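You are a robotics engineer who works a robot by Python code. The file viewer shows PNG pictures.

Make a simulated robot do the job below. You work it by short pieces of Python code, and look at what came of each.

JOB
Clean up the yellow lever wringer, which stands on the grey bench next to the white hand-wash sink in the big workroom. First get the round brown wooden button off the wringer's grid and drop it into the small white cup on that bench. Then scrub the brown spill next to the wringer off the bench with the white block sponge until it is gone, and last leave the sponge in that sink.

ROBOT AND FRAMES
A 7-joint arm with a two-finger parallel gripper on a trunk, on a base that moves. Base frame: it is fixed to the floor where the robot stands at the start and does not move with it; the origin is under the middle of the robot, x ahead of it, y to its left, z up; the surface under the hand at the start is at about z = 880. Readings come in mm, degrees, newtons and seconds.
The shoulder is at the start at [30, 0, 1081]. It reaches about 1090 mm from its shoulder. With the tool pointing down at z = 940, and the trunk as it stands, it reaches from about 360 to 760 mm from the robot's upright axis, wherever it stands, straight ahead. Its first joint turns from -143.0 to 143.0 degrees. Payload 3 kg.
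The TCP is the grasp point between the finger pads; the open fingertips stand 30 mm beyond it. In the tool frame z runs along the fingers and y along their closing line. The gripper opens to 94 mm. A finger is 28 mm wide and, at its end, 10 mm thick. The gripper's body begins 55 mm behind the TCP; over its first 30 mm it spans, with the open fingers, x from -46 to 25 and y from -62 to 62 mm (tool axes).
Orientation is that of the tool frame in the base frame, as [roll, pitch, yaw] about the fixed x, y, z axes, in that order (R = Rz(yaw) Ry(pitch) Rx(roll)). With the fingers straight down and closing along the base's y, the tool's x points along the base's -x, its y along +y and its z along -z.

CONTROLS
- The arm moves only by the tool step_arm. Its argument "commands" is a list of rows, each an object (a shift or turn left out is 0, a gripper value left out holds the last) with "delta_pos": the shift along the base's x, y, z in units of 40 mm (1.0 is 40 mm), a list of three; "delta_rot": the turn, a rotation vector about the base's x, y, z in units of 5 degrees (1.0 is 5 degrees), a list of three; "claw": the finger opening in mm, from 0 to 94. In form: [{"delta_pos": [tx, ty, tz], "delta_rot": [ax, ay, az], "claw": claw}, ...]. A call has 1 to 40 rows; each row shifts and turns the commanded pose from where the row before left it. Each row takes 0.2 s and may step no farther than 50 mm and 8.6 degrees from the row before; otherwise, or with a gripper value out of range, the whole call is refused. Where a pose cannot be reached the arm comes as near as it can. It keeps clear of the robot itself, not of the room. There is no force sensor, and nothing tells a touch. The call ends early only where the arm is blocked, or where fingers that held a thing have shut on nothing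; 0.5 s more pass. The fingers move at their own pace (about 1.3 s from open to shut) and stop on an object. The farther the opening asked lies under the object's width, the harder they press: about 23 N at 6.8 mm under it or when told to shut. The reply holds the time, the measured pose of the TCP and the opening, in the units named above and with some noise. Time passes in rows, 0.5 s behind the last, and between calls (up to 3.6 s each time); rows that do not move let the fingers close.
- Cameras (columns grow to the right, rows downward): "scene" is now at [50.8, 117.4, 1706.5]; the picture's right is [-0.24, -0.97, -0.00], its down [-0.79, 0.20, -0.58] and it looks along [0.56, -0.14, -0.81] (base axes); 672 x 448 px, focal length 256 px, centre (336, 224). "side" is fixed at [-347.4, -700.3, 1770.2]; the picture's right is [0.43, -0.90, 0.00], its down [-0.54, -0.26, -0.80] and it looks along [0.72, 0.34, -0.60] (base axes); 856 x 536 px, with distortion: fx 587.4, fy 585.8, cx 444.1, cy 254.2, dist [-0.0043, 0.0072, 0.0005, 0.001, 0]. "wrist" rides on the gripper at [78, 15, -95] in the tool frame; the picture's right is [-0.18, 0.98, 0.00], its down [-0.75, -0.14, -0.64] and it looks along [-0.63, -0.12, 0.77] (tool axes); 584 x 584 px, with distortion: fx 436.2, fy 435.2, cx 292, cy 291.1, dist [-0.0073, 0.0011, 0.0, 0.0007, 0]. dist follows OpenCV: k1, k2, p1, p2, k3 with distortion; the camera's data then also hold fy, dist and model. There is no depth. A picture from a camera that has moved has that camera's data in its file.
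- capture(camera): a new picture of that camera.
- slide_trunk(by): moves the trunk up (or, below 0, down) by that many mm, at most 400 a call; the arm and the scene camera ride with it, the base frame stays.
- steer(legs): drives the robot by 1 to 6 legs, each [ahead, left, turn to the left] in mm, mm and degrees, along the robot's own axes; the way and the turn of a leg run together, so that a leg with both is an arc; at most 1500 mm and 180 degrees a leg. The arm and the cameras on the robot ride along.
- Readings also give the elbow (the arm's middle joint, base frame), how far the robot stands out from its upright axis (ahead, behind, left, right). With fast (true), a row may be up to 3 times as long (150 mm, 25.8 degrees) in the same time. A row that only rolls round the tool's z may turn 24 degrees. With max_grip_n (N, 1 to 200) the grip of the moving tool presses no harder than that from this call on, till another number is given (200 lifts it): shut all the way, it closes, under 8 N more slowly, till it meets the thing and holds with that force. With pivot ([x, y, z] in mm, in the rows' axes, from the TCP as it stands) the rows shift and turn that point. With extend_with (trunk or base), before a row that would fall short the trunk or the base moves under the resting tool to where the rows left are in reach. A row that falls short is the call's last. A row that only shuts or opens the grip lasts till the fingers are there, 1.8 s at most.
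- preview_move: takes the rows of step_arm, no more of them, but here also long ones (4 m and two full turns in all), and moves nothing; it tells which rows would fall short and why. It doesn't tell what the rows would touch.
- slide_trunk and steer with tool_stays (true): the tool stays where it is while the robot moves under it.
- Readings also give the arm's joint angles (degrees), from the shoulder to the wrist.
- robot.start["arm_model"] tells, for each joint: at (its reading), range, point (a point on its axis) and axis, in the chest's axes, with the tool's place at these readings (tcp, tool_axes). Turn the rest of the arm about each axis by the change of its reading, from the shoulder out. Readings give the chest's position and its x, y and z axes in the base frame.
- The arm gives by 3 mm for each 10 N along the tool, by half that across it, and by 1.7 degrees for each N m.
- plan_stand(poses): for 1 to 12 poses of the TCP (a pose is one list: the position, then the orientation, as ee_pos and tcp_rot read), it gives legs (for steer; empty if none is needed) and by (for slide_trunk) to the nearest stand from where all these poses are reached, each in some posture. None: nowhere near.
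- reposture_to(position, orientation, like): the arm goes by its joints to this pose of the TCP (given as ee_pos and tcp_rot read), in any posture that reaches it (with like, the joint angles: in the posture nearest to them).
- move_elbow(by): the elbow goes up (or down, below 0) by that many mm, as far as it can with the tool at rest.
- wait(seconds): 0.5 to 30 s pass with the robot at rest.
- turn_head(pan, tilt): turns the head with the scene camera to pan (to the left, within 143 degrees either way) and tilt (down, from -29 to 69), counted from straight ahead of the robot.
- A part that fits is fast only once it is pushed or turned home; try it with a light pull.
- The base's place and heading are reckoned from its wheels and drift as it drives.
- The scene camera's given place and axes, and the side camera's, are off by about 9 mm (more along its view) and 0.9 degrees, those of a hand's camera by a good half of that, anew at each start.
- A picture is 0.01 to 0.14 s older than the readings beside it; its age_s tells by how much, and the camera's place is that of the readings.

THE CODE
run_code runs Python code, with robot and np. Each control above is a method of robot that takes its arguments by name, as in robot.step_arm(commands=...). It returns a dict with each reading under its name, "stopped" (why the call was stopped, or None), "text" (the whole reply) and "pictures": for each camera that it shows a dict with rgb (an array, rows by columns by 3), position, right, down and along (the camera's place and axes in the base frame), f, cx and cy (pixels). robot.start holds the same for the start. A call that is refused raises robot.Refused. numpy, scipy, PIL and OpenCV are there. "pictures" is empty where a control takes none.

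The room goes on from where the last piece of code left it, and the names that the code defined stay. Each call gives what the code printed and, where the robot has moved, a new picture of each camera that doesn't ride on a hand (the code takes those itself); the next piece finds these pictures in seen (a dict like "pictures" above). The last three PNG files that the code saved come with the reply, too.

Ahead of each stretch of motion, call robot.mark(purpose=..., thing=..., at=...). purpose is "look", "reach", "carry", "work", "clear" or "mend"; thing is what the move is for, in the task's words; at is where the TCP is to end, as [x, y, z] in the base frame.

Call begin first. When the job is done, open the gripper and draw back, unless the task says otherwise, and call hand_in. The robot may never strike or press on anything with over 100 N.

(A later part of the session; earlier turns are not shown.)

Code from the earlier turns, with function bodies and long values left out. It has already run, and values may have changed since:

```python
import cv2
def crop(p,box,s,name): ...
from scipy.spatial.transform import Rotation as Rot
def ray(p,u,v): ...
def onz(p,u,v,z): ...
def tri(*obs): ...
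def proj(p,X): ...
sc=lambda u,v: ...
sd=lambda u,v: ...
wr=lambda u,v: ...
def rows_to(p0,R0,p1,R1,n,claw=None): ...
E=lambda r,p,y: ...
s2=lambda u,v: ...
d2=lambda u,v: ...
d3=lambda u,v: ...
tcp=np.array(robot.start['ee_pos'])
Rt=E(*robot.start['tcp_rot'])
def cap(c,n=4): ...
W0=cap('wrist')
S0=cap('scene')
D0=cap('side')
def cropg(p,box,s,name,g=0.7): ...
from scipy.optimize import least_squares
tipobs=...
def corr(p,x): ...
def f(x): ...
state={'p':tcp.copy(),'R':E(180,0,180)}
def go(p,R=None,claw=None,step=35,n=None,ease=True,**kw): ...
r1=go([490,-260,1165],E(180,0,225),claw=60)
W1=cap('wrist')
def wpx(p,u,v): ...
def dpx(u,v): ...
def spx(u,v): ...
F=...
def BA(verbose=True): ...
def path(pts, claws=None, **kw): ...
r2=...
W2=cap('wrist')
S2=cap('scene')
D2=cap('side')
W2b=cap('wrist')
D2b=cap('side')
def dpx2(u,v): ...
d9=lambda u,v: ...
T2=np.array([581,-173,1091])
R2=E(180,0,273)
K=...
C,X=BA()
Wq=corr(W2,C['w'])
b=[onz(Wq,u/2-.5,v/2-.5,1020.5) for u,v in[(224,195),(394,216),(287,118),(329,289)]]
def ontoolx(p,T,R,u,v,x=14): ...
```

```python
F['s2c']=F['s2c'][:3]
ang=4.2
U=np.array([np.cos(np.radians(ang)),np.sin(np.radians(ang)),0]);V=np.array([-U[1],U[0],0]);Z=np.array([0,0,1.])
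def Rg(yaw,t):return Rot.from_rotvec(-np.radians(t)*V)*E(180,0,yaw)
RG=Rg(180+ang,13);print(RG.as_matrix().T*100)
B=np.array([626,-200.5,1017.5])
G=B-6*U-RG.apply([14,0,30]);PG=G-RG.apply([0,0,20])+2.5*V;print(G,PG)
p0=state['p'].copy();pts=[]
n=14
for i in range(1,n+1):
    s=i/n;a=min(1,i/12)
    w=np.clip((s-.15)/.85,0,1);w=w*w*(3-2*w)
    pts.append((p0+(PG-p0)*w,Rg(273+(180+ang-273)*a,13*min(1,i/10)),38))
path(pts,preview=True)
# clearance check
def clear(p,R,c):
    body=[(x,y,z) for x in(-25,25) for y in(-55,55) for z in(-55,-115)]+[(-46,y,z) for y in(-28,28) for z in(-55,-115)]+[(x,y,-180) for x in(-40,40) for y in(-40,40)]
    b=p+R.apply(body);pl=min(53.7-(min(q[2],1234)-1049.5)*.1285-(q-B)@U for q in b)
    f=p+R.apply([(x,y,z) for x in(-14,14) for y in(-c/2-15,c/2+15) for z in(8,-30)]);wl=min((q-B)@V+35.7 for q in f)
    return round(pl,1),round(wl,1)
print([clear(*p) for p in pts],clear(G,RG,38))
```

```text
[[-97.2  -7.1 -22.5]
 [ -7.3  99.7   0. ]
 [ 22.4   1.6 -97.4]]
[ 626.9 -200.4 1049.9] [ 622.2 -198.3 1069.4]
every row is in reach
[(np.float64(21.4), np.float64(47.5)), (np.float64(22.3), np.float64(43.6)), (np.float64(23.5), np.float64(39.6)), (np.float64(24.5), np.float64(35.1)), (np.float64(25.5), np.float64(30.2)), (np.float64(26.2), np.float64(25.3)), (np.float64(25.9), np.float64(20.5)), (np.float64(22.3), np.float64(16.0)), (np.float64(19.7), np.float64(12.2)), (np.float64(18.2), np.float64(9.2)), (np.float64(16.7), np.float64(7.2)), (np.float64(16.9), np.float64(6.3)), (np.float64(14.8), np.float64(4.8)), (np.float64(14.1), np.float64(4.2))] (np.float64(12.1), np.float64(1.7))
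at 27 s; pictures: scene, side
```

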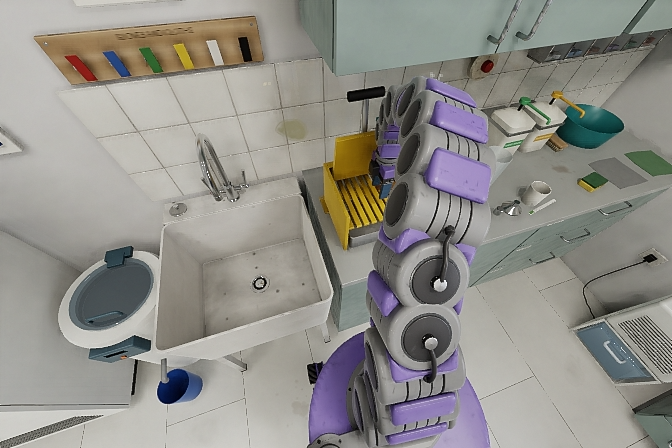

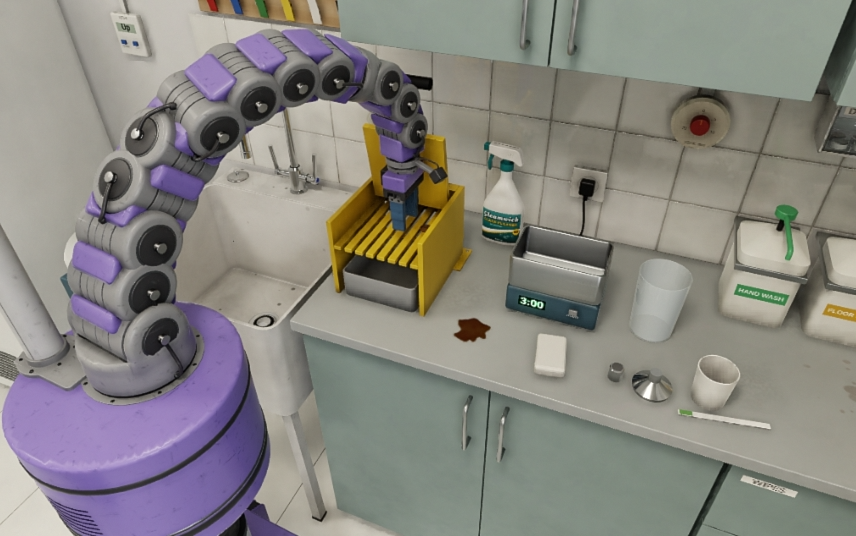

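```python
robot.mark(purpose='reach',thing='round brown wooden button',at=G.tolist())
r3=path(pts)
W3=cap('wrist');D3=cap('side');S3=cap('scene')
print('cam in tool',E(*r3['tcp_rot']).inv().apply(W3['position']-r3['ee_pos']),RG.inv().apply(W3['position']-PG))
print('pred',(proj(corr(W3,C['w']),B+4*Z)+.5)*2)
cropg(W3,(0,0,584,584),2,'a.png')
cropg(D3,(350,110,490,280),7,'b.png')
```

```text
t: 30.1
ee_pos: [621.5, -197.0, 1070.0]
tcp_rot: [179.8, 12.9, -175.8]
finger_gap: 37.9
joint angles: [14.4, 15.4, 6.1, 19.3, -3.3, 14.9, -26.2]
elbow: [396.1, -148.6, 1447.3]
joints allow a turn about the tool's z of: [210.0, -150.0]
trunk travel left (down, up): [-173.0, 217.0]
robot x, y, heading: [-2.1, 1.2, -0.2]
stands out: [653.0, 265.0, 235.0, 260.0]
chest position: [3.3, -0.2, 1165.8]
chest axes: [[1.0, 0.0, -0.0027], [0.0, 1.0, 0.0008], [0.0027, -0.0008, 1.0]]
head pan, tilt: [-14.1, 54.3]
cam in tool [ 77.2  14.9 -94.3] [ 77.5  15.9 -95.3]
pred [550.4 339. ]
at 31 s; pictures: scene, side, a.png, b.png
```

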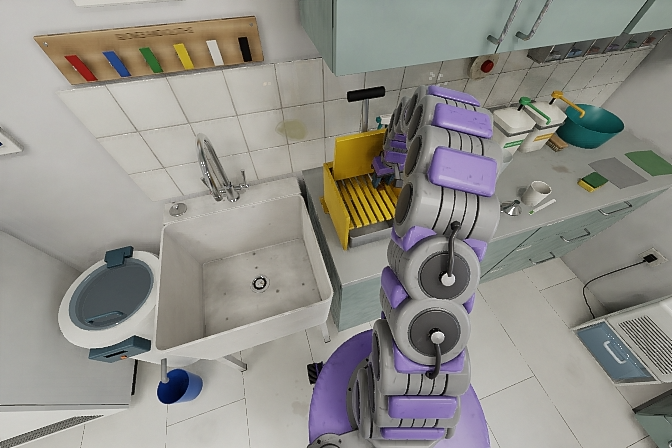

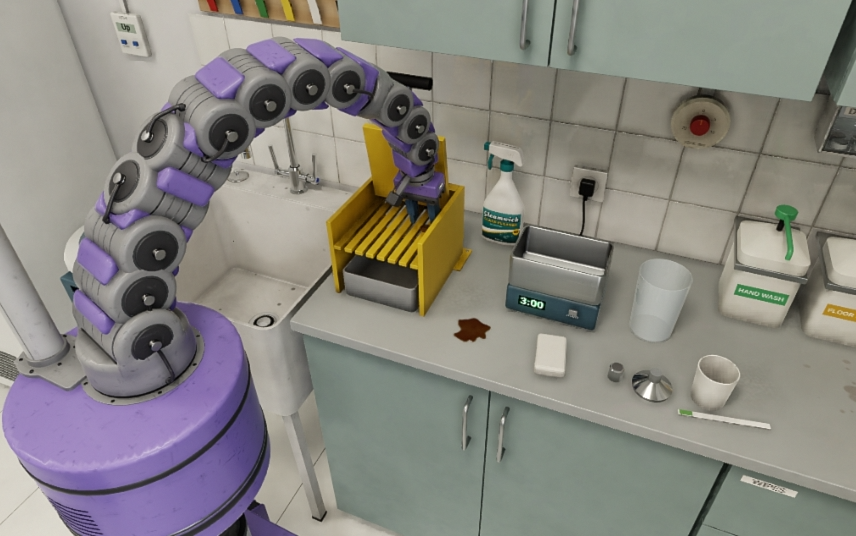

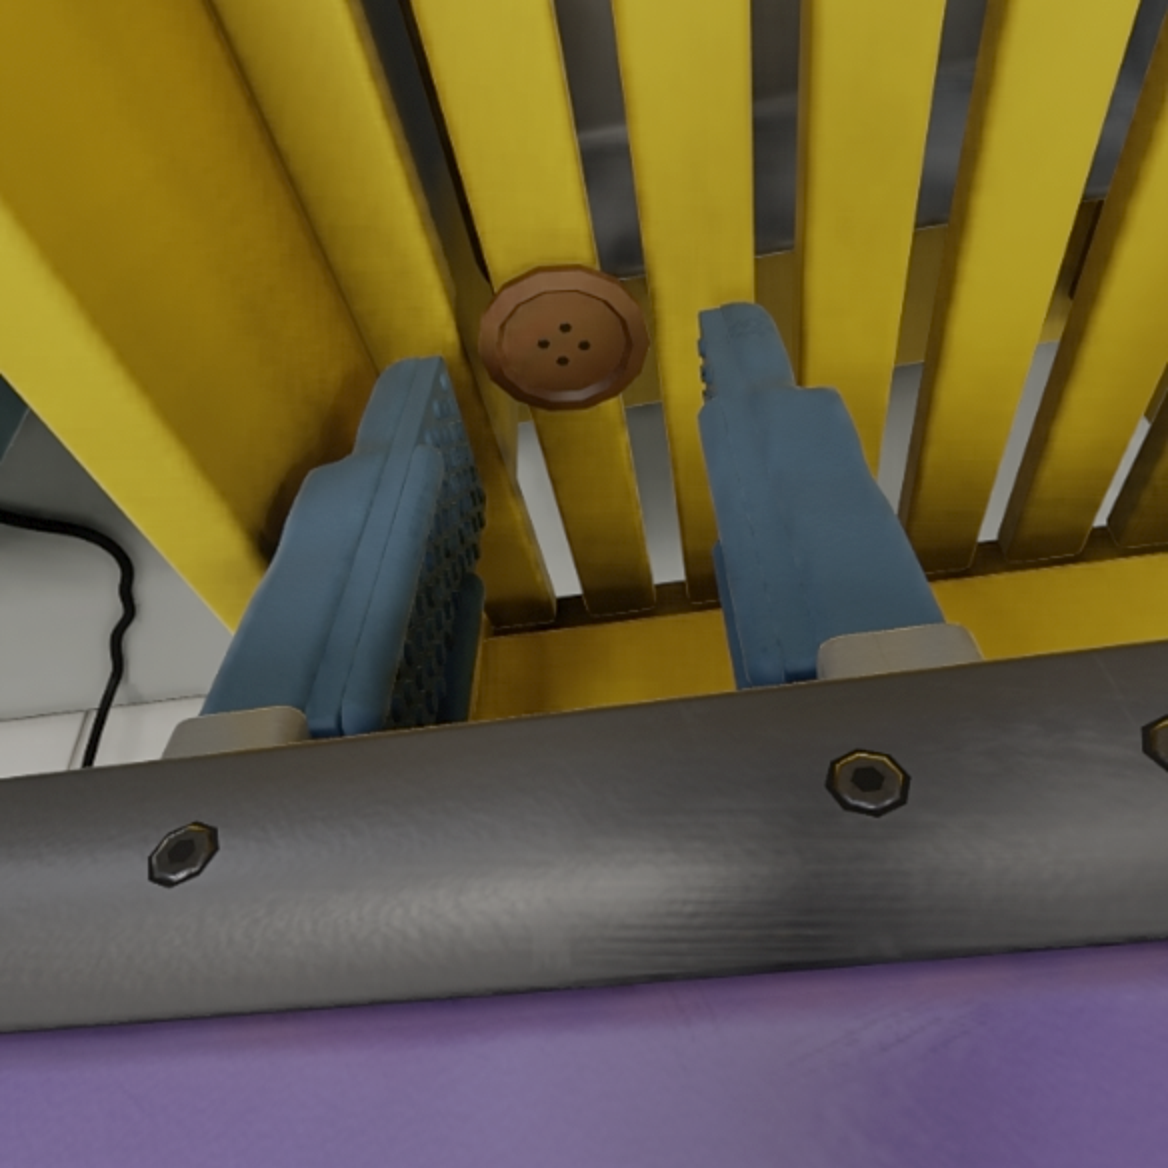

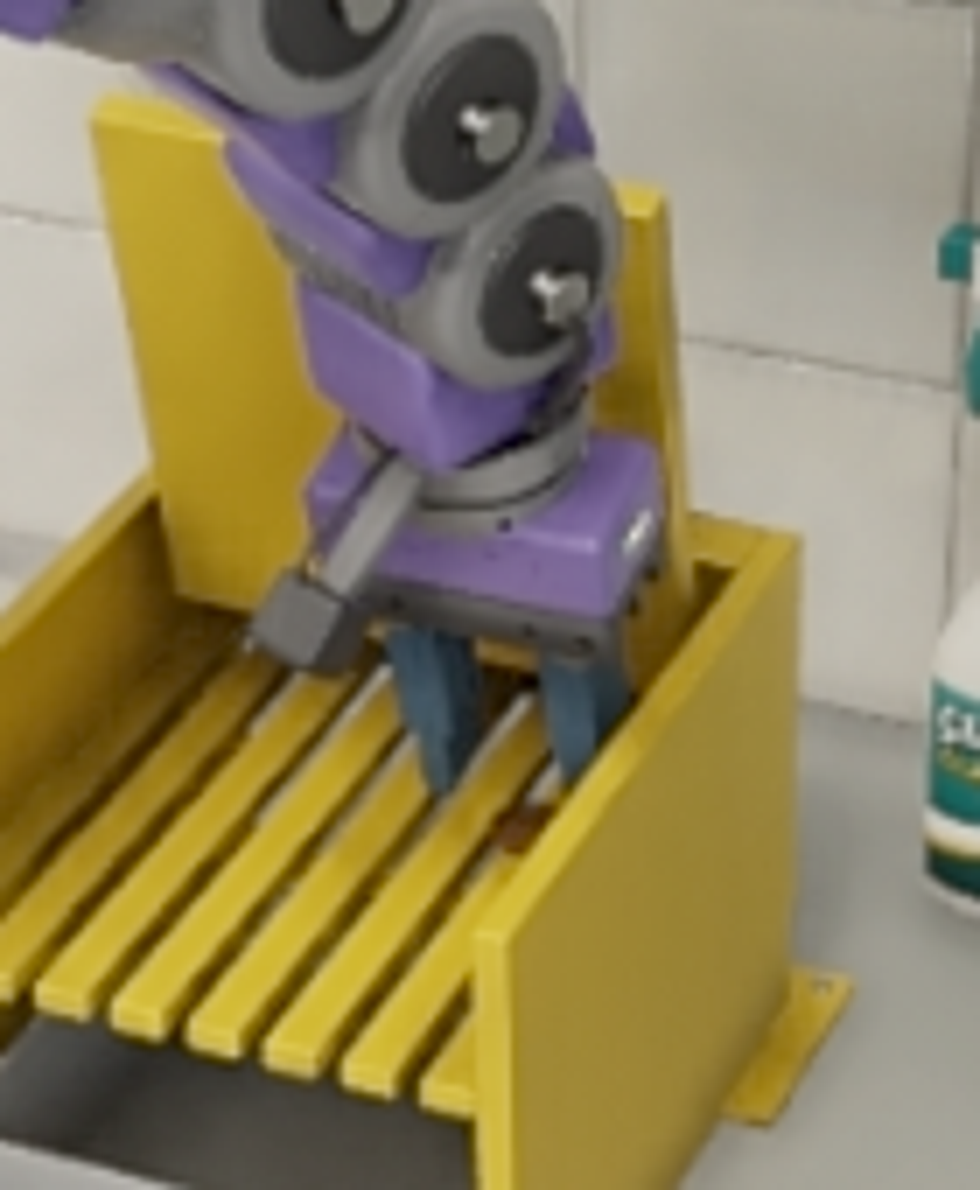

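```python
# fingertip pose relative to camera: fit with all tip observations in the nominal tool frame
Mt=np.array([[-0.18,0.98,0],[-0.75,-0.14,-0.64],[-0.63,-0.12,0.77]]).T
Ms=[E(*r['tcp_rot']).inv().as_matrix()@np.array([w['right'],w['down'],w['along']]).T for r,w in[(robot.start,W0),(r1,W1),(r2,W2),(r3,W3)]]
Mt=Rot.from_matrix(Ms).mean().as_matrix();print([np.degrees((Rot.from_matrix(m)*Rot.from_matrix(Mt).inv()).as_rotvec()) for m in Ms])
Wt=dict(W0);Wt['position']=np.array([77.,14.3,-95]);Wt['right'],Wt['down'],Wt['along']=Mt.T
obs=list(tipobs)+[(a,(u/2-.5,v/2-.5)) for a,(u,v) in[((14,-30,30),(373,367)),((-14,-30,30),(425,508)),((14,30,30),(773,298)),((14,-25,30),(404,361)),((-14,-25,30),(452,503)),((14,25,30),(739,304)),((14,-19,30),(442,355)),((14,19,30),(699,311)),((-14,-19,30),(486,497))]]
Wtc=corr(Wt,C['w'])
for a,uv in obs:print(a,ontoolx(Wtc,np.zeros(3),Rot.identity(),*uv,x=a[0]))
q2,q3=corr(W2,C['w']),corr(W3,C['w'])
print('holes',tri((q2,309.3/2-.5,209/2-.5),(q3,564/2-.5,344.5/2-.5)))
def outline(p,box):
    a=p['rgb'].astype(float);a=cv2.resize(a[box[1]:box[3],box[0]:box[2]],None,fx=4,fy=4,interpolation=cv2.INTER_CUBIC)
    m=((a[...,1]/(a[...,0]+1)<.68)&(a[...,2]/(a[...,0]+1)>.17)).astype(np.uint8)
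    m=cv2.morphologyEx(m,cv2.MORPH_OPEN,np.ones((9,9),np.uint8))
    c=max(cv2.findContours(m,cv2.RETR_EXTERNAL,cv2.CHAIN_APPROX_NONE)[0],key=cv2.contourArea)[:,0]
    return (c+.5)/4-.5+box[:2]
o2=outline(W2,(100,50,210,160));o3=outline(W3,(230,120,335,215));o1=outline(W1,(295,255,355,310))
for z in(1017,1019,1021,1023):
    out=[]
    for q,o in[(corr(W1,C['w']),o1),(q2,o2),(q3,o3)]:
        p=np.array([onz(q,u,v,z)[:2] for u,v in o[::8]])
        s=least_squares(lambda x:np.linalg.norm(p-x[:2],axis=1)-x[2],[*p.mean(0),15],loss='soft_l1',f_scale=.3);out+=[s.x[:2],round(2*s.x[2],2)]
    print(z,out)
for z in(1015,1017,1019):
    print(z,np.array([(onz(q3,u/2-.5,v/2-.5,z)-B)@V for u,v in[(574,130),(754,130),(927,130),(1103,130),(626,130),(806,130)]]).round(2).tolist(),
     np.array([(onz(q2,u/2-.5,v/2-.5,z)-B)@V for u,v in[(400,228),(400,361),(600,432),(600,530)]]).round(2).tolist())
M3=np.array([W3['right'],W3['down'],W3['along']]).T;R3=Rot.from_matrix(M3@Mt.T);T3=W3['position']-R3.apply(Wt['position']);print('T3',T3)
print('wall',[(onz(q3,u/2-.5,v/2-.5,z)-B)@V for u,v,z in[(10,210,1079),(265,560,1079),(212,0,1017.5),(375,365,1017.5)]])
cropg(W3,(220,110,400,230),7,'a.png')
```

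```text
[array([-0.1, -0. ,  0.1]), array([-0.,  0., -0.]), array([-0.1,  0. , -0.1]), array([ 0.2, -0. ,  0. ])]
(14, -47, 30) [ 14.  -46.2  31.1]
(-14, -47, 30) [-14.  -47.3  33.2]
(14, 47, 30) [14.  47.9 31.7]
(-14, 47, 30) [-14.   48.2  32.3]
(14, -30, 30) [ 14.  -29.7  31.5]
(-14, -30, 30) [-14.  -30.2  33. ]
(14, 30, 30) [14.  31.2 32.1]
(14, -25, 30) [ 14.  -24.8  31.8]
(-14, -25, 30) [-14.  -25.3  33.3]
(14, 25, 30) [14.  26.3 32. ]
(14, -19, 30) [ 14.  -18.7  31.6]
(14, 19, 30) [14.  20.4 31.9]
(-14, -19, 30) [-14.  -19.2  33.6]
holes (array([ 627.4, -199.1, 1020.4]), array([1., 1.]))
1017 [array([ 581. , -171.8]), np.float64(23.93), array([ 628.5, -199.9]), np.float64(23.54), array([ 627. , -201.2]), np.float64(14.85)]
1019 [array([ 579.7, -172.8]), np.float64(23.74), array([ 627.8, -200.4]), np.float64(23.26), array([ 625.5, -201. ]), np.float64(14.62)]
1021 [array([ 578.5, -173.9]), np.float64(23.54), array([ 627.1, -201. ]), np.float64(22.97), array([ 624. , -200.8]), np.float64(14.38)]
1023 [array([ 577.3, -175. ]), np.float64(23.34), array([ 626.4, -201.5]), np.float64(22.69), array([ 622.5, -200.6]), np.float64(14.15)]
1015 [9.98, 35.8, 60.95, 86.91, 17.41, 43.32] [8.47, 34.19, 58.98, 85.47]
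1017 [10.11, 35.52, 60.28, 85.84, 17.42, 42.93] [7.91, 33.32, 57.81, 83.98]
1019 [10.24, 35.25, 59.62, 84.77, 17.43, 42.54] [7.34, 32.44, 56.63, 82.49]
T3 [ 621.4 -196.8 1069.4]
wall [np.float64(-29.639101734216272), np.float64(-30.595144396167875), np.float64(-31.644369058434236), np.float64(-32.49386173234781)]
at 31 s; pictures: a.png
```

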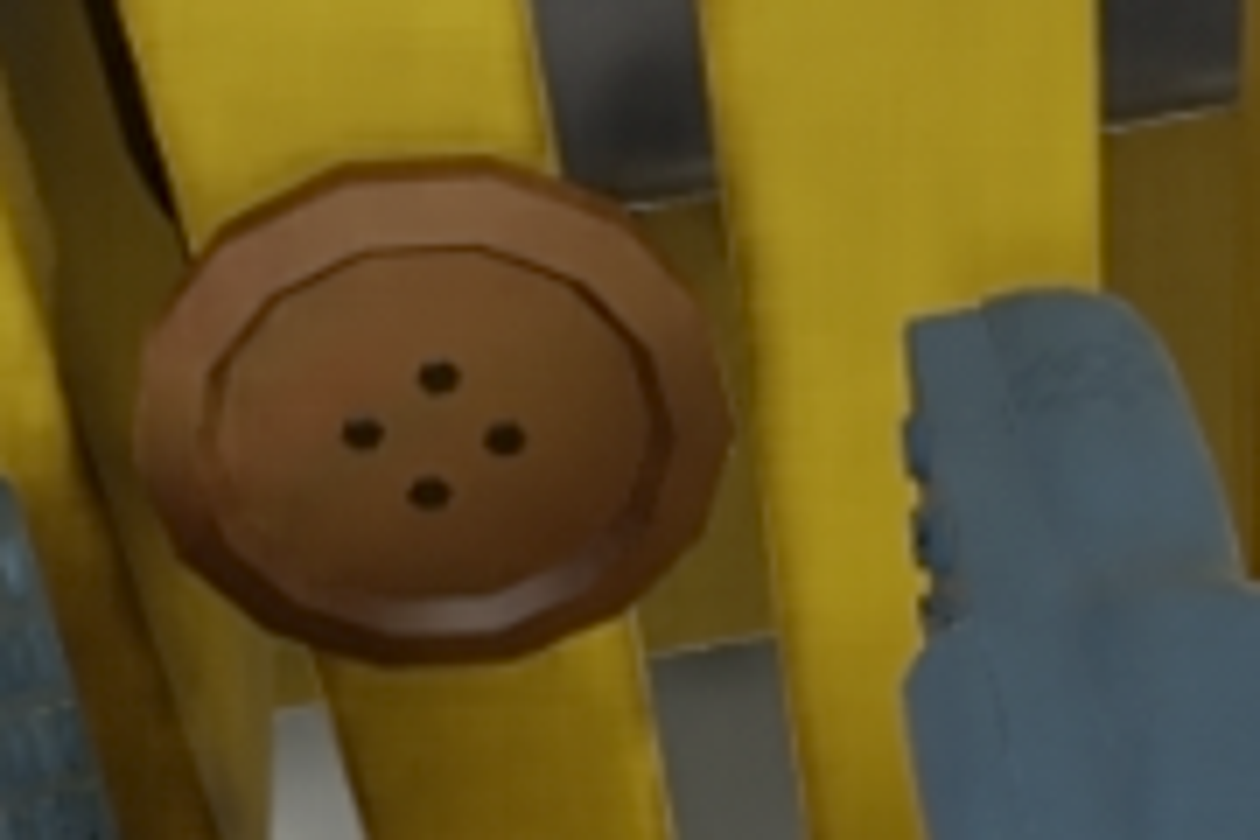

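```python
from scipy.ndimage import map_coordinates
views={'W0':W0,'W1':W1,'W2':W2,'W3':W3}
def edgepts(p,q,k,off):
    a=p['rgb'].astype(float);Y=(a[...,0]+a[...,1])/2-a[...,2];out=[]
    for u in np.arange(-120,60,6.):
        X0=B+u*U+(off+25.25*k)*V;a0=proj(q,X0);d=proj(q,X0+U)-a0;d/=np.linalg.norm(d);nrm=np.array([-d[1],d[0]])
        s=nrm@(proj(q,X0+V)-a0)
        if s<0:nrm=-nrm;s=-s
        if not(8<a0[0]<576 and 8<a0[1]<330):continue
        t=np.arange(-2.5*s-2,2.5*s+2,.1);v=map_coordinates(Y,[a0[1]+t*nrm[1],a0[0]+t*nrm[0]],order=3)
        bl=map_coordinates(a[...,2]-a[...,0],[a0[1]+t*nrm[1],a0[0]+t*nrm[0]],order=1)
        g=-np.gradient(v);i=g.argmax()
        if v[:10].mean()>45 and v.min()<20 and bl.max()<12 and 10<i<len(t)-10:out.append(a0+t[i]*nrm)
    return out
EP=[]
for n,off in[('W0',8),('W1',8),('W2',8),('W3',10)]:
    for k in range(-1,5):
        if n=='W3' and k<0:continue
        e=edgepts(views[n],corr(views[n],C['w']),k,off);print(n,k,len(e),end='; ')
        EP+=[(n,k,uv) for uv in e]
F['button2']=[wpx(W2,309.3,209),('w',W3,220+433.5/7-.5,110+436.5/7-.5)]
F['bar']=[wpx(W2,88,293),wpx(W3,661,403)][:0] or F['button2']
del F['bar']
rim={'W3':[(220+u/7-.5,110+v/7-.5) for u,v in[(734,430),(706,318),(704,525),(135,470),(140,355),(181,560),(629,610),(512,660),(385,667),(266,630)]],
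'W2':[(u/2-.5,v/2-.5) for u,v in[(224,195),(227,163),(394,216),(388,183),(387,252),(365,278),(333,289),(298,287),(238,237),(252,131)]],
'W1':[(290+u/12-.5,250+v/12-.5) for u,v in[(157,370),(158,450),(660,350),(662,430),(612,525),(400,612),(290,585),(205,530)]]}
names=list(F);vi={id(v):i for i,v in enumerate(views.values())}
def cam(x,c,p):
    i={'w':0,'d':6,'s':12}[c];q=corr(p,x[i:i+6])
    if c=='w':j=18+6*vi[id(p)];q=corr(q,x[j:j+6])
    return q
def f(x):
    res=[x[0:3]/5,x[3:6]/.5,x[6:9]/9,x[9:12]/.9,x[12:15]/12,x[15:18]/.9]
    for j in range(4):res+=[x[18+6*j:21+6*j]/.8,x[21+6*j:24+6*j]/.12]
    zs,th,v0,pit,rad,dz=x[42:48];Xs=x[48:].reshape(-1,3);cs={}
    def g(c,p):
        if id(p) not in cs:cs[id(p)]=cam(x,c,p)
        return cs[id(p)]
    for i,n in enumerate(names):
        for c,p,u,v in F[n]:res.append((proj(g(c,p),Xs[i])-[u,v])/(.3 if n.startswith('button') else .8))
    for c,p,Xk,uv,sg in K:
        if c=='d':res.append((proj(g(c,p),Xk)-uv)/sg)
    qt=corr(Wt,x[:6])
    for a,uv in obs:res.append((proj(qt,a)-uv)/.8)
    Vv=np.array([-np.sin(np.radians(th)),np.cos(np.radians(th)),0])
    def oz(q,xy,z):
        d=q['along']+np.outer(xy[:,0],q['right'])+np.outer(xy[:,1],q['down']);return q['position']+d*((z-q['position'][2])/d[:,2])[:,None]
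    for n in views:
        if len(EN[n]):res.append(((oz(g('w',views[n]),EN[n][:,1:],zs)-B)@Vv-v0-pit*EN[n][:,0])/.4)
    for n in rim:
        cb=Xs[names.index('button' if n=='W1' else 'button2')]
        res.append((np.linalg.norm((oz(g('w',views[n]),RN[n],cb[2]+dz)-cb)[:,:2],axis=1)-rad)/.25)
    res.append([(Xs[names.index('button')][2]-Xs[names.index('button2')][2])/.1])
    for n in['slat2','s2c','s3r','s3l','s4l','s5l']:res.append([(Xs[names.index(n)][2]-zs)/.5])
    res.append([(Xs[names.index(n)][2]-880)/3 for n in['frb','sptip','sp2','sp3','flb']])
    return np.concatenate(res)
Km=np.array([[W0['f'],0,W0['cx']],[0,W0['fy'],W0['cy']],[0,0,1]])
und=lambda uv:cv2.undistortPoints(np.array(uv,float).reshape(-1,1,2),Km,W0['dist'])[:,0]
EN={n:np.array([[k,*und(uv)[0]] for m,k,uv in EP if m==n]) for n in views};RN={n:und(rim[n]) for n in rim}
x0=np.r_[C['w'],C['d'],C['s'],np.zeros(24),1017,4.2,9,25.2,15,-1,np.ravel([X[n] for n in names])]
sol=least_squares(f,x0,loss='soft_l1',max_nfev=40)
x=sol.x;sd_=np.sqrt(np.diag(np.linalg.inv(sol.jac.T@sol.jac)))
print();print(x[:18].reshape(3,6),x[18:42].reshape(4,6),x[42:48].round(2).tolist(),sd_[42:48].round(2).tolist())
X2={n:x[48+3*i:51+3*i] for i,n in enumerate(names)};print(X2)
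q3=cam(x,'w',W3);qt=corr(Wt,x[:6])
Mq=lambda q:np.array([q['right'],q['down'],q['along']]).T
R3=Rot.from_matrix(Mq(q3)@Mq(qt).T);T3=q3['position']-R3.apply(qt['position']);print('T3',T3,R3.as_euler('xyz',degrees=True))
for a in[(14,19,30),(14,-19,30),(0,-34,-10)]:
    d=T3+R3.apply(a)-X2['button2'];print(a,d@U,d@V,(T3+R3.apply(a))[2]-x[42])
print('wall',[(onz(cam(x,'w',W2),u,v,X2['frt'][2])-X2['button2'])@V for u,v in[(0,20),(50,7)]],[(onz(q3,u/2-.5,v/2-.5,X2['frt'][2])-X2['button2'])@V for u,v in[(10,210),(265,560)]])
```

```text
W0 -1 0; W0 0 2; W0 1 0; W0 2 0; W0 3 0; W0 4 0; W1 -1 22; W1 0 19; W1 1 12; W1 2 13; W1 3 8; W1 4 1; W2 -1 10; W2 0 21; W2 1 21; W2 2 16; W2 3 14; W2 4 0; W3 0 12; W3 1 5; W3 2 10; W3 3 13; W3 4 3; 
[[ 0.1  6.6  7.9  0.   0.2 -0.6]
 [-1.3 -5.6  2.7 -0.1  0.3 -0.3]
 [ 3.1  7.  20.  -0.5  0.7 -0.6]] [[-0.4 -0.3  0.8 -0.  -0.1 -0. ]
 [ 0.6 -0.   0.2  0.1  0.   0. ]
 [-0.7  0.6 -0.3  0.  -0.   0. ]
 [-0.2  0.3 -1.9  0.   0.  -0. ]] [1015.86, 3.97, 8.99, 25.95, 14.9, 0.15] [1.18, 0.2, 0.65, 0.14, 0.12, 0.23]
{'frb': array([ 501.4, -255.9,  879.4]), 'slat2': array([ 496.9, -210.3, 1015.9]), 'sptip': array([ 525.7, -327.9,  877.1]), 'sp2': array([ 532.4, -402. ,  880.3]), 'sp3': array([ 495.3, -403.5,  880.4]), 'button': array([ 579.2, -173.1, 1021.8]), 'frt': array([ 500.3, -250.8, 1078.9]), 'flb': array([486.8, -43.1, 878.6]), 'flt': array([ 488.8,  -39. , 1076.4]), 'ptl': array([ 649.6,  -40. , 1227.2]), 'pbl': array([ 674.3,  -42.5, 1041.2]), 'door': array([ 640.4, -433.9, 1422.7]), 'handle': array([ 609.4, -396.7, 1458. ]), 'red': array([ 923.5, -694.6, 1248.5]), 'plug': array([ 935.3, -485.3, 1041.6]), 'drain': array([589.3, 333. , 544.1]), 'clock': array([ 598.8, -468.3,  924.1]), 'button2': array([ 628. , -199.3, 1021.8]), 'ptr': array([ 658.7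, -226.4, 1232.5]), 'pbr': array([ 681.1, -223.6, 1047.9]), 's2c': array([ 497.9, -200.9, 1016.3]), 's3r': array([ 497.7, -191.6, 1015.7]), 's3l': array([ 496.2, -174.9, 1015.8]), 's4l': array([ 494.3, -149.7, 1015.8]), 's5l': array([ 492.6, -123.6, 1015.8])}
T3 [ 620.1 -196.8 1070.8] [-180.    12.9 -175.8]
(14, 19, 30) -14.71973757129325 22.010761679020565 22.53114900459491
(14, -19, 30) -14.71246607569407 -15.989237025919103 22.537898073869428
(0, -34, -10) -10.001429430644274 -30.980855323028205 64.65746021027803
wall [np.float64(-35.68328735186416), np.float64(-35.66393989689613)] [np.float64(-34.01549097581919), np.float64(-34.46246385916081)]
at 31 s; pictures: none, as the robot has not moved
```

```python
C={'w':x[:6].copy(),'d':x[6:12].copy(),'s':x[12:18].copy()}
G=PG+8.2*U-1.3*V-22*Z
robot.mark(purpose='reach',thing='round brown wooden button',at=G.tolist())
r4=path([(PG+(G-PG)*.45-.5*V,None,38),(PG+(G-PG)*.8-.2*V,None,38),(G,None,38),(G,None,38),(G,None,0)],max_grip_n=15)
W4=cap('wrist');D4=cap('side')
cropg(W4,(0,0,584,584),2,'a.png')
```

```text
t: 33.0
ee_pos: [629.1, -198.6, 1052.3]
tcp_rot: [179.9, 12.9, -175.8]
finger_gap: 27.0
joint angles: [13.8, 16.5, 6.3, 18.6, -3.0, 14.6, -26.5]
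elbow: [410.2, -151.9, 1430.6]
joints allow a turn about the tool's z of: [200.0, -150.0]
trunk travel left (down, up): [-173.0, 217.0]
robot x, y, heading: [-2.2, 1.2, -0.2]
stands out: [662.0, 265.0, 235.0, 261.0]
chest position: [0.8, -0.4, 1165.0]
chest axes: [[1.0, 0.0, -0.0011], [0.0, 1.0, 0.0005], [0.0011, -0.0005, 1.0]]
head pan, tilt: [-14.1, 54.3]
at 34 s; pictures: scene, side, a.png
```

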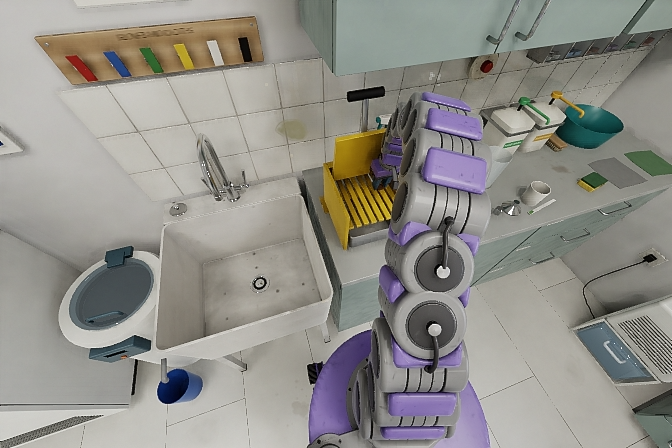

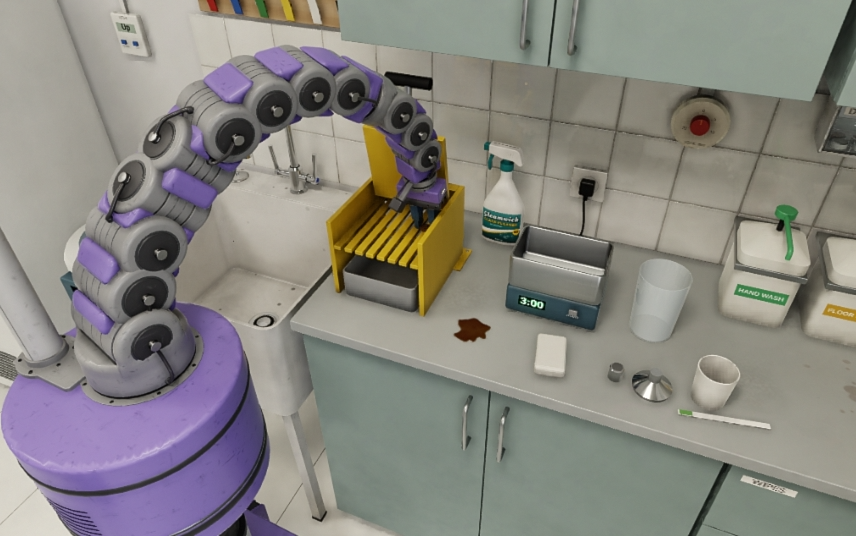

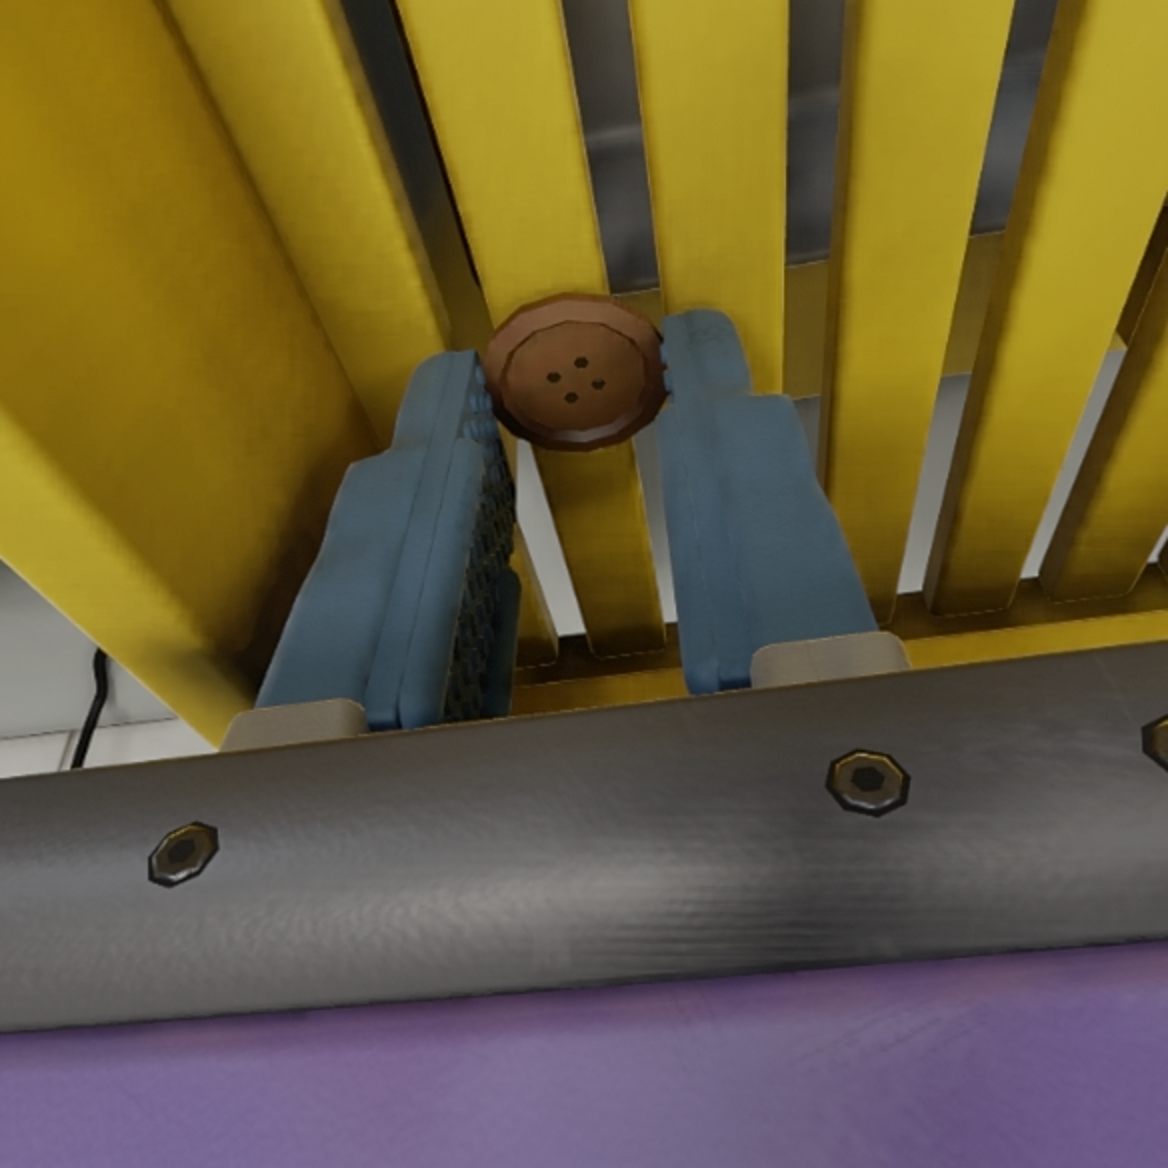

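```python
Dq=corr(D0,C['d']);Sq=corr(S2,C['s'])
cup,e=tri((Dq,500+876/4-.5,220+598/4-.5),(Sq,480+61.5-.5,150+37.5-.5));print('cup rim',cup,e)
rp=np.array([onz(Dq,500+u/4-.5,220+v/4-.5,cup[2]) for u,v in[(791,580),(850,540),(961,615),(905,658),(830,635),(920,562)]])
s=least_squares(lambda x:np.linalg.norm(rp[:,:2]-x[:2],axis=1)-x[2],[*cup[:2],35]);print(s.x)
robot.mark(purpose='carry',thing='round brown wooden button',at=[float(cup[0]),float(cup[1]),float(cup[2]+40)])
ax=-RG.apply([0,0,1])
r5=path([(G+ax*8,None,None),(G+ax*20+V,None,None),(G+ax*40+V-2*U,None,None),(G+ax*65+V-8*U,None,None),(G+ax*85-20*U,None,None),(G+ax*95-35*U-8*V,None,None)])
W5=cap('wrist')
cropg(W5,(0,0,584,584),1.5,'a.png')
def Rtilt(yaw,t):return Rot.from_euler('z',yaw,degrees=True)*Rot.from_euler('y',-t,degrees=True)*E(180,0,180)
bt=np.array([7,0,28.])
for t in(35,40,45,50,55,60):
    Rc=Rtilt(-58,t);Tc=cup+[0,0,15]-Rc.apply(bt)
    m=np.array([490,-480,1130]);Rm=Rtilt(-30,t*.5)
    print(t,Tc,robot.preview_move(commands=rows_to(state['p'],state['R'],m,Rm,8)+rows_to(m,Rm,Tc,Rc,10))['text'][:200])
```

```text
cup rim [ 533.2 -844.9  960.5] [0.7 0.7]
[ 532.5 -844.3   36.1]
t: 35.4
ee_pos: [574.4, -211.6, 1142.1]
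tcp_rot: [179.8, 12.9, -175.8]
finger_gap: 27.0
joint angles: [17.3, 11.7, 6.5, 20.8, -5.5, 16.6, -27.1]
elbow: [343.6, -157.5, 1502.2]
joints allow a turn about the tool's z of: [210.0, -150.0]
trunk travel left (down, up): [-173.0, 217.0]
robot x, y, heading: [-2.2, 1.2, -0.2]
stands out: [607.0, 265.0, 235.0, 275.0]
chest position: [3.9, -1.6, 1165.6]
chest axes: [[1.0, 0.0001, -0.0024], [-0.0001, 1.0, 0.0009], [0.0024, -0.0009, 1.0]]
head pan, tilt: [-14.1, 54.3]
35 [ 527.8 -836.1 1002.4] would fall short: row 14, 15, 16, 17, 18 (row 14: the arm can't take that pose from this posture; short by 4.0 mm and 0.0 degrees; no clear posture reaches the last pose from here; it does with the ba
40 [ 526.6 -834.2 1001.4] would fall short: row 15, 16, 17, 18 (row 15: the arm can't take that pose from this posture; short by 15.0 mm and 1.0 degrees; no clear posture reaches the last pose from here; it does with the base 
45 [ 525.4 -832.3 1000.2] would fall short: row 16, 17, 18 (row 16: the arm can't take that pose from this posture; short by 26.0 mm and 3.0 degrees; no clear posture reaches the last pose from here; it does with the base 0.0 
50 [ 524.3 -830.5  998.8] would fall short: row 16, 17, 18 (row 16: the arm can't take that pose from this posture; short by 4.0 mm and 0.0 degrees; no clear posture reaches the last pose from here; it does with the base 0.0 m
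55 [ 523.2 -828.8  997.3] would fall short: row 17, 18 (row 17: the arm can't take that pose from this posture; short by 21.0 mm and 2.0 degrees; no clear posture reaches the last pose from here; it does with the base 100.0 mm
60 [ 522.3 -827.3  995.5] would fall short: row 17, 18 (row 17: the arm can't take that pose from this posture; short by 4.0 mm and 0.0 degrees; no clear posture reaches the last pose from here; it does with the base 100.0 mm
at 36 s; pictures: scene, side, a.png
```

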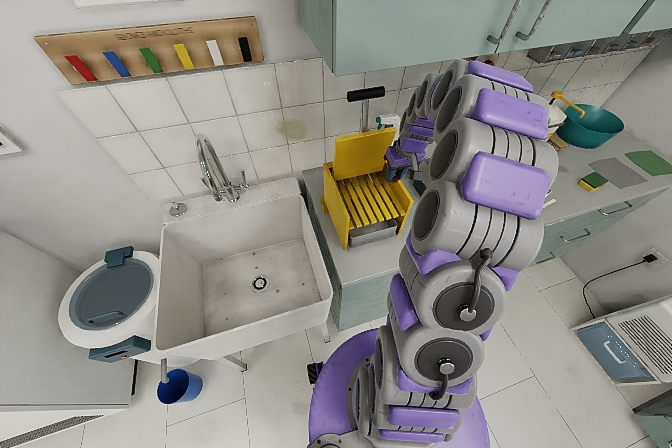

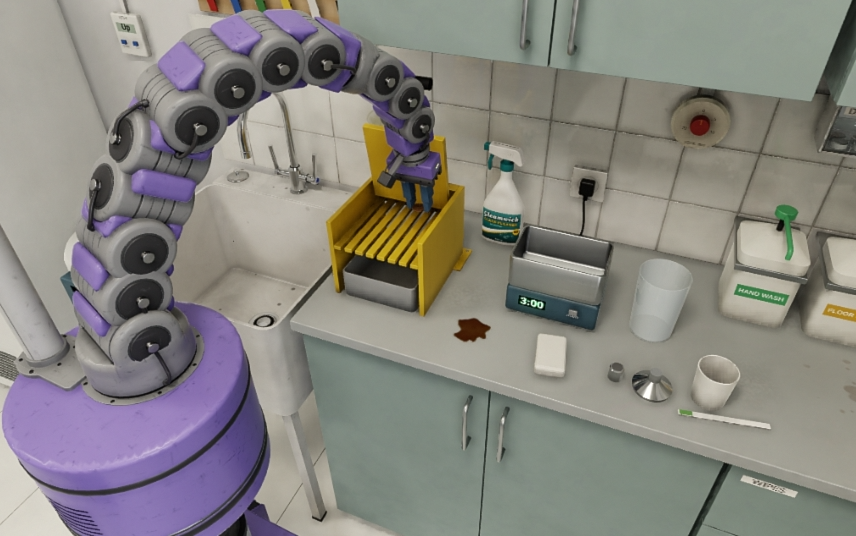

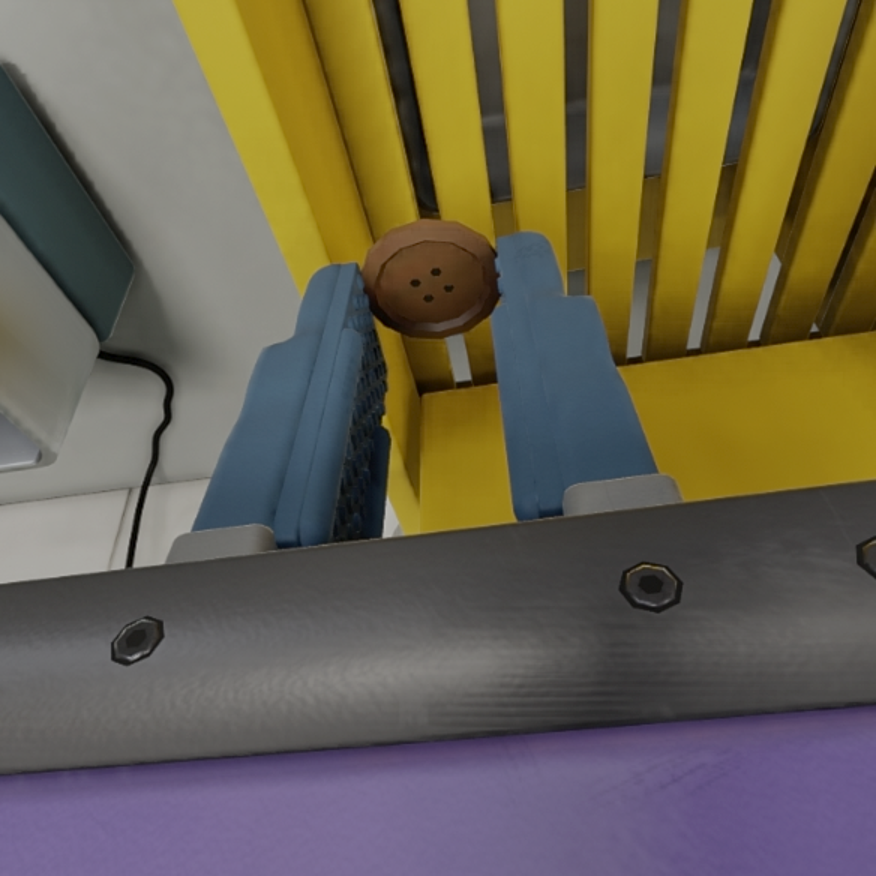

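```python
Sq=corr(S3,C['s'])
print('bench edge',[onz(Dq,u,v,880) for u,v in[(292,321),(500,384),(750,458)]])
print('unit',[onz(Sq,u,v,z) for u,v,z in[(572,328,0),(572,328,300),(572,328,500),(615,383,0),(615,383,500)]])
print('handles',[onz(Dq,u,v,z) for u,v,z in[(467,403,800),(467,403,780)]])
s4=lambda u,v:(corr(S0,C['s']),130+u/4-.5,110+v/4-.5)
print('sink far-left floor',tri(s4(292,615),(Dq,236,266)),'chrome cap',tri(s4(192,398),(Dq,237,177)),'spout',tri(s4(352,355),(Dq,246,156)))
for z in(850,880):print(z,[onz(*s4(u,v),z) for u,v in[(808,752),(688,340),(132,462),(103,960)]])
print([onz(*s4(u,v),545) for u,v in[(690,513),(764,760),(292,615),(300,900)]])
def pose(T,R):return [*map(float,T),*map(float,R.as_euler('xyz',degrees=True))]
for dy in(200,250,280):
  for t in(13,20,28):
    Rc=Rtilt(-35,t);Tc=cup+[0,dy,15]-Rc.apply(bt)
    print(dy,t,Tc,robot.preview_move(commands=rows_to(state['p'],state['R'],Tc+[0,0,60],Rc,6)+rows_to(Tc+[0,0,60],Rc,Tc,Rc,1))['text'][:130])
crop(S3,(400,180,672,448),4,'a.png')
```

```text
bench edge [array([361.9,  -4.5, 880. ]), array([ 392.9, -477.4,  880. ]), array([ 426. , -926.6,  880. ])]
unit [array([   68.4, -1460.7,    -0. ]), array([   66.4, -1180.4,   300. ]), array([  65.1, -993.5,  500. ]), array([ -241.2, -1474.1,     0. ]), array([ -152.7, -1003. ,   500. ])]
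handles [array([ 382.5, -414.5,  800. ]), array([ 397.4, -408.7,  780. ])]
sink far-left floor (array([762.3, 593.4, 539.6]), array([4., 4.])) chrome cap (array([846.3, 575. , 849.2]), array([2.2, 2.2])) spout (array([ 670.8,  341.5, 1056.5]), array([0.9, 0.9]))
850 [array([337.1,  45.3, 850. ]), array([809.5,  65.6, 850. ]), array([777.6, 623.3, 850. ]), array([309.3, 585.1, 850. ])]
880 [array([327. ,  47.7, 880. ]), array([782.5,  67.3, 880. ]), array([751.7, 605. , 880. ]), array([300.2, 568.2, 880. ])]
[array([786.1,  96.4, 545. ]), array([442.6,  70.9, 545. ]), array([754.8, 592.1, 545. ]), array([413.3, 569. , 545. ])]
200 13 [ 533.7 -645.2 1004.3] would fall short: row 6, 7 (row 6: the arm can't take that pose from this posture; short by 56.0 mm and 5.0 degrees; no clear post
200 20 [ 530.8 -643.2 1004.2] would fall short: row 6, 7 (row 6: the arm can't take that pose from this posture; short by 11.0 mm and 1.0 degrees; no clear post
200 28 [ 527.5 -640.9 1003.5] every row is in reach
250 13 [ 533.7 -595.2 1004.3] every row is in reach
250 20 [ 530.8 -593.2 1004.2] every row is in reach
250 28 [ 527.5 -590.9 1003.5] every row is in reach
280 13 [ 533.7 -565.2 1004.3] every row is in reach
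280 20 [ 530.8 -563.2 1004.2] every row is in reach
280 28 [ 527.5 -560.9 1003.5] every row is in reach
at 41 s; pictures: scene, side, a.png
```

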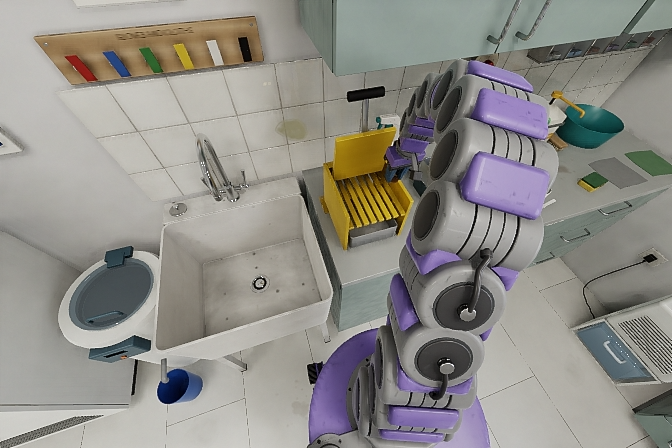

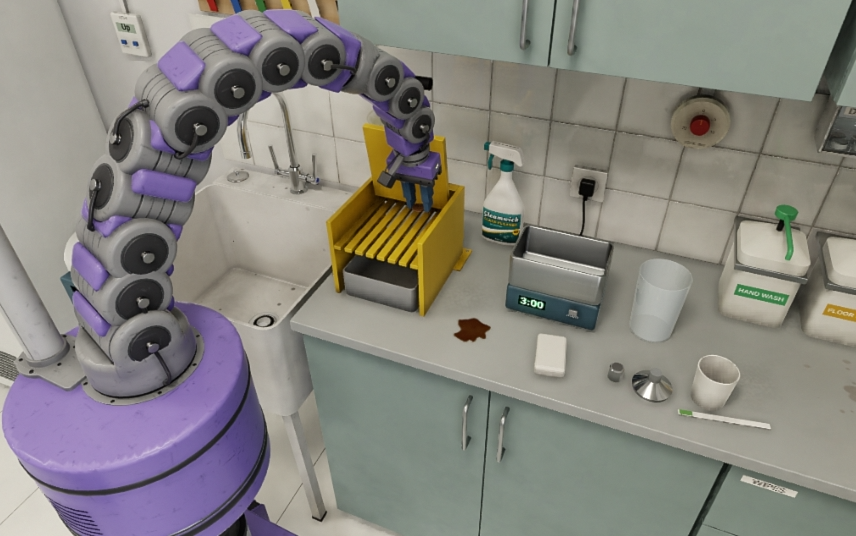

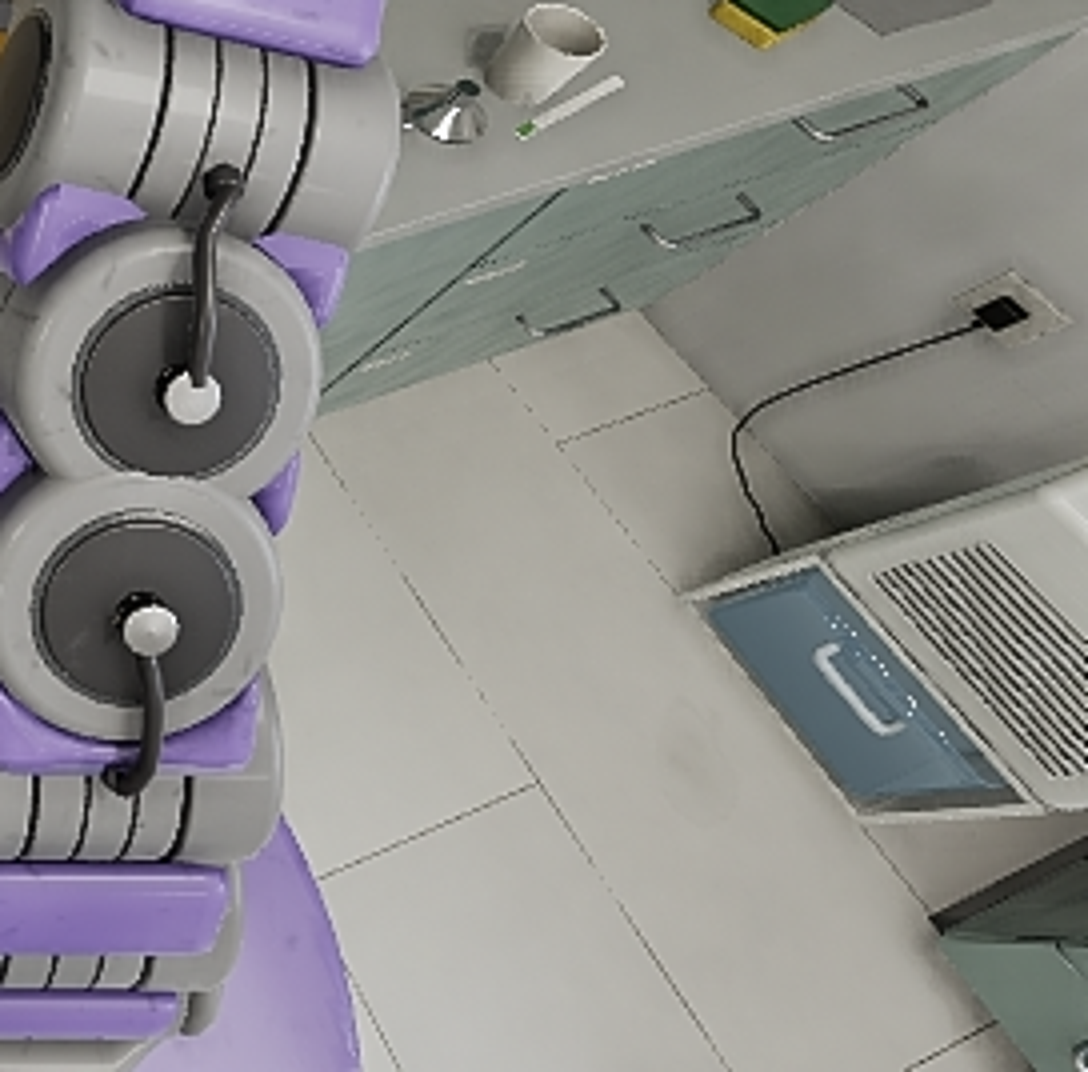

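```python
Rc=Rtilt(-25,20);Tc=cup+[0,0,8]-Rc.apply(bt)
robot.mark(purpose='carry',thing='round brown wooden button',at=Tc.tolist())
r6=robot.steer(legs=[[0,-250,0]]);print(r6['text'])
state['p']=np.array(r6['ee_pos']);state['R']=E(*r6['tcp_rot'])
W6=cap('wrist')
cropg(W6,(0,0,584,584),2,'a.png')
from scipy.spatial.transform import Slerp
def curve(ctrl,R1,n,claw=None,rspan=(0,1)):
    ctrl=[state['p']]+[np.array(c,float) for c in ctrl];sl=Slerp([0,1],Rot.concatenate([state['R'],R1]));out=[]
    for i in range(1,n+1):
        s=i/n;s=.5*s+.5*s*s*(3-2*s);c=list(ctrl)
        while len(c)>1:c=[a+(b-a)*s for a,b in zip(c,c[1:])]
        out.append((c[0],sl(float(np.clip((i/n-rspan[0])/(rspan[1]-rspan[0]),0,1))),claw))
    return out
pts=curve([[520,-640,1140],Tc+[-8,25,100],Tc+[-3,5,45]],Rc,16)
path(pts+[(Tc,Rc,None)],preview=True)
```

```text
t: 42.7
ee_pos: [573.6, -453.1, 1144.4]
tcp_rot: [-179.8, 12.7, -175.3]
finger_gap: 27.0
joint angles: [17.1, 11.5, 6.1, 21.1, -5.3, 16.4, -26.3]
elbow: [342.7, -399.5, 1506.8]
trunk travel left (down, up): [-173.0, 217.0]
robot x, y, heading: [0.3, -250.9, 0.1]
stands out: [607.0, 272.0, 253.0, 268.0]
chest position: [3.9, -252.5, 1165.8]
chest axes: [[1.0, 0.0067, -0.0022], [-0.0067, 1.0, 0.001], [0.0022, -0.001, 1.0]]
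head pan, tilt: [-14.1, 54.3]
every row is in reach
at 43 s; pictures: scene, side, a.png
```

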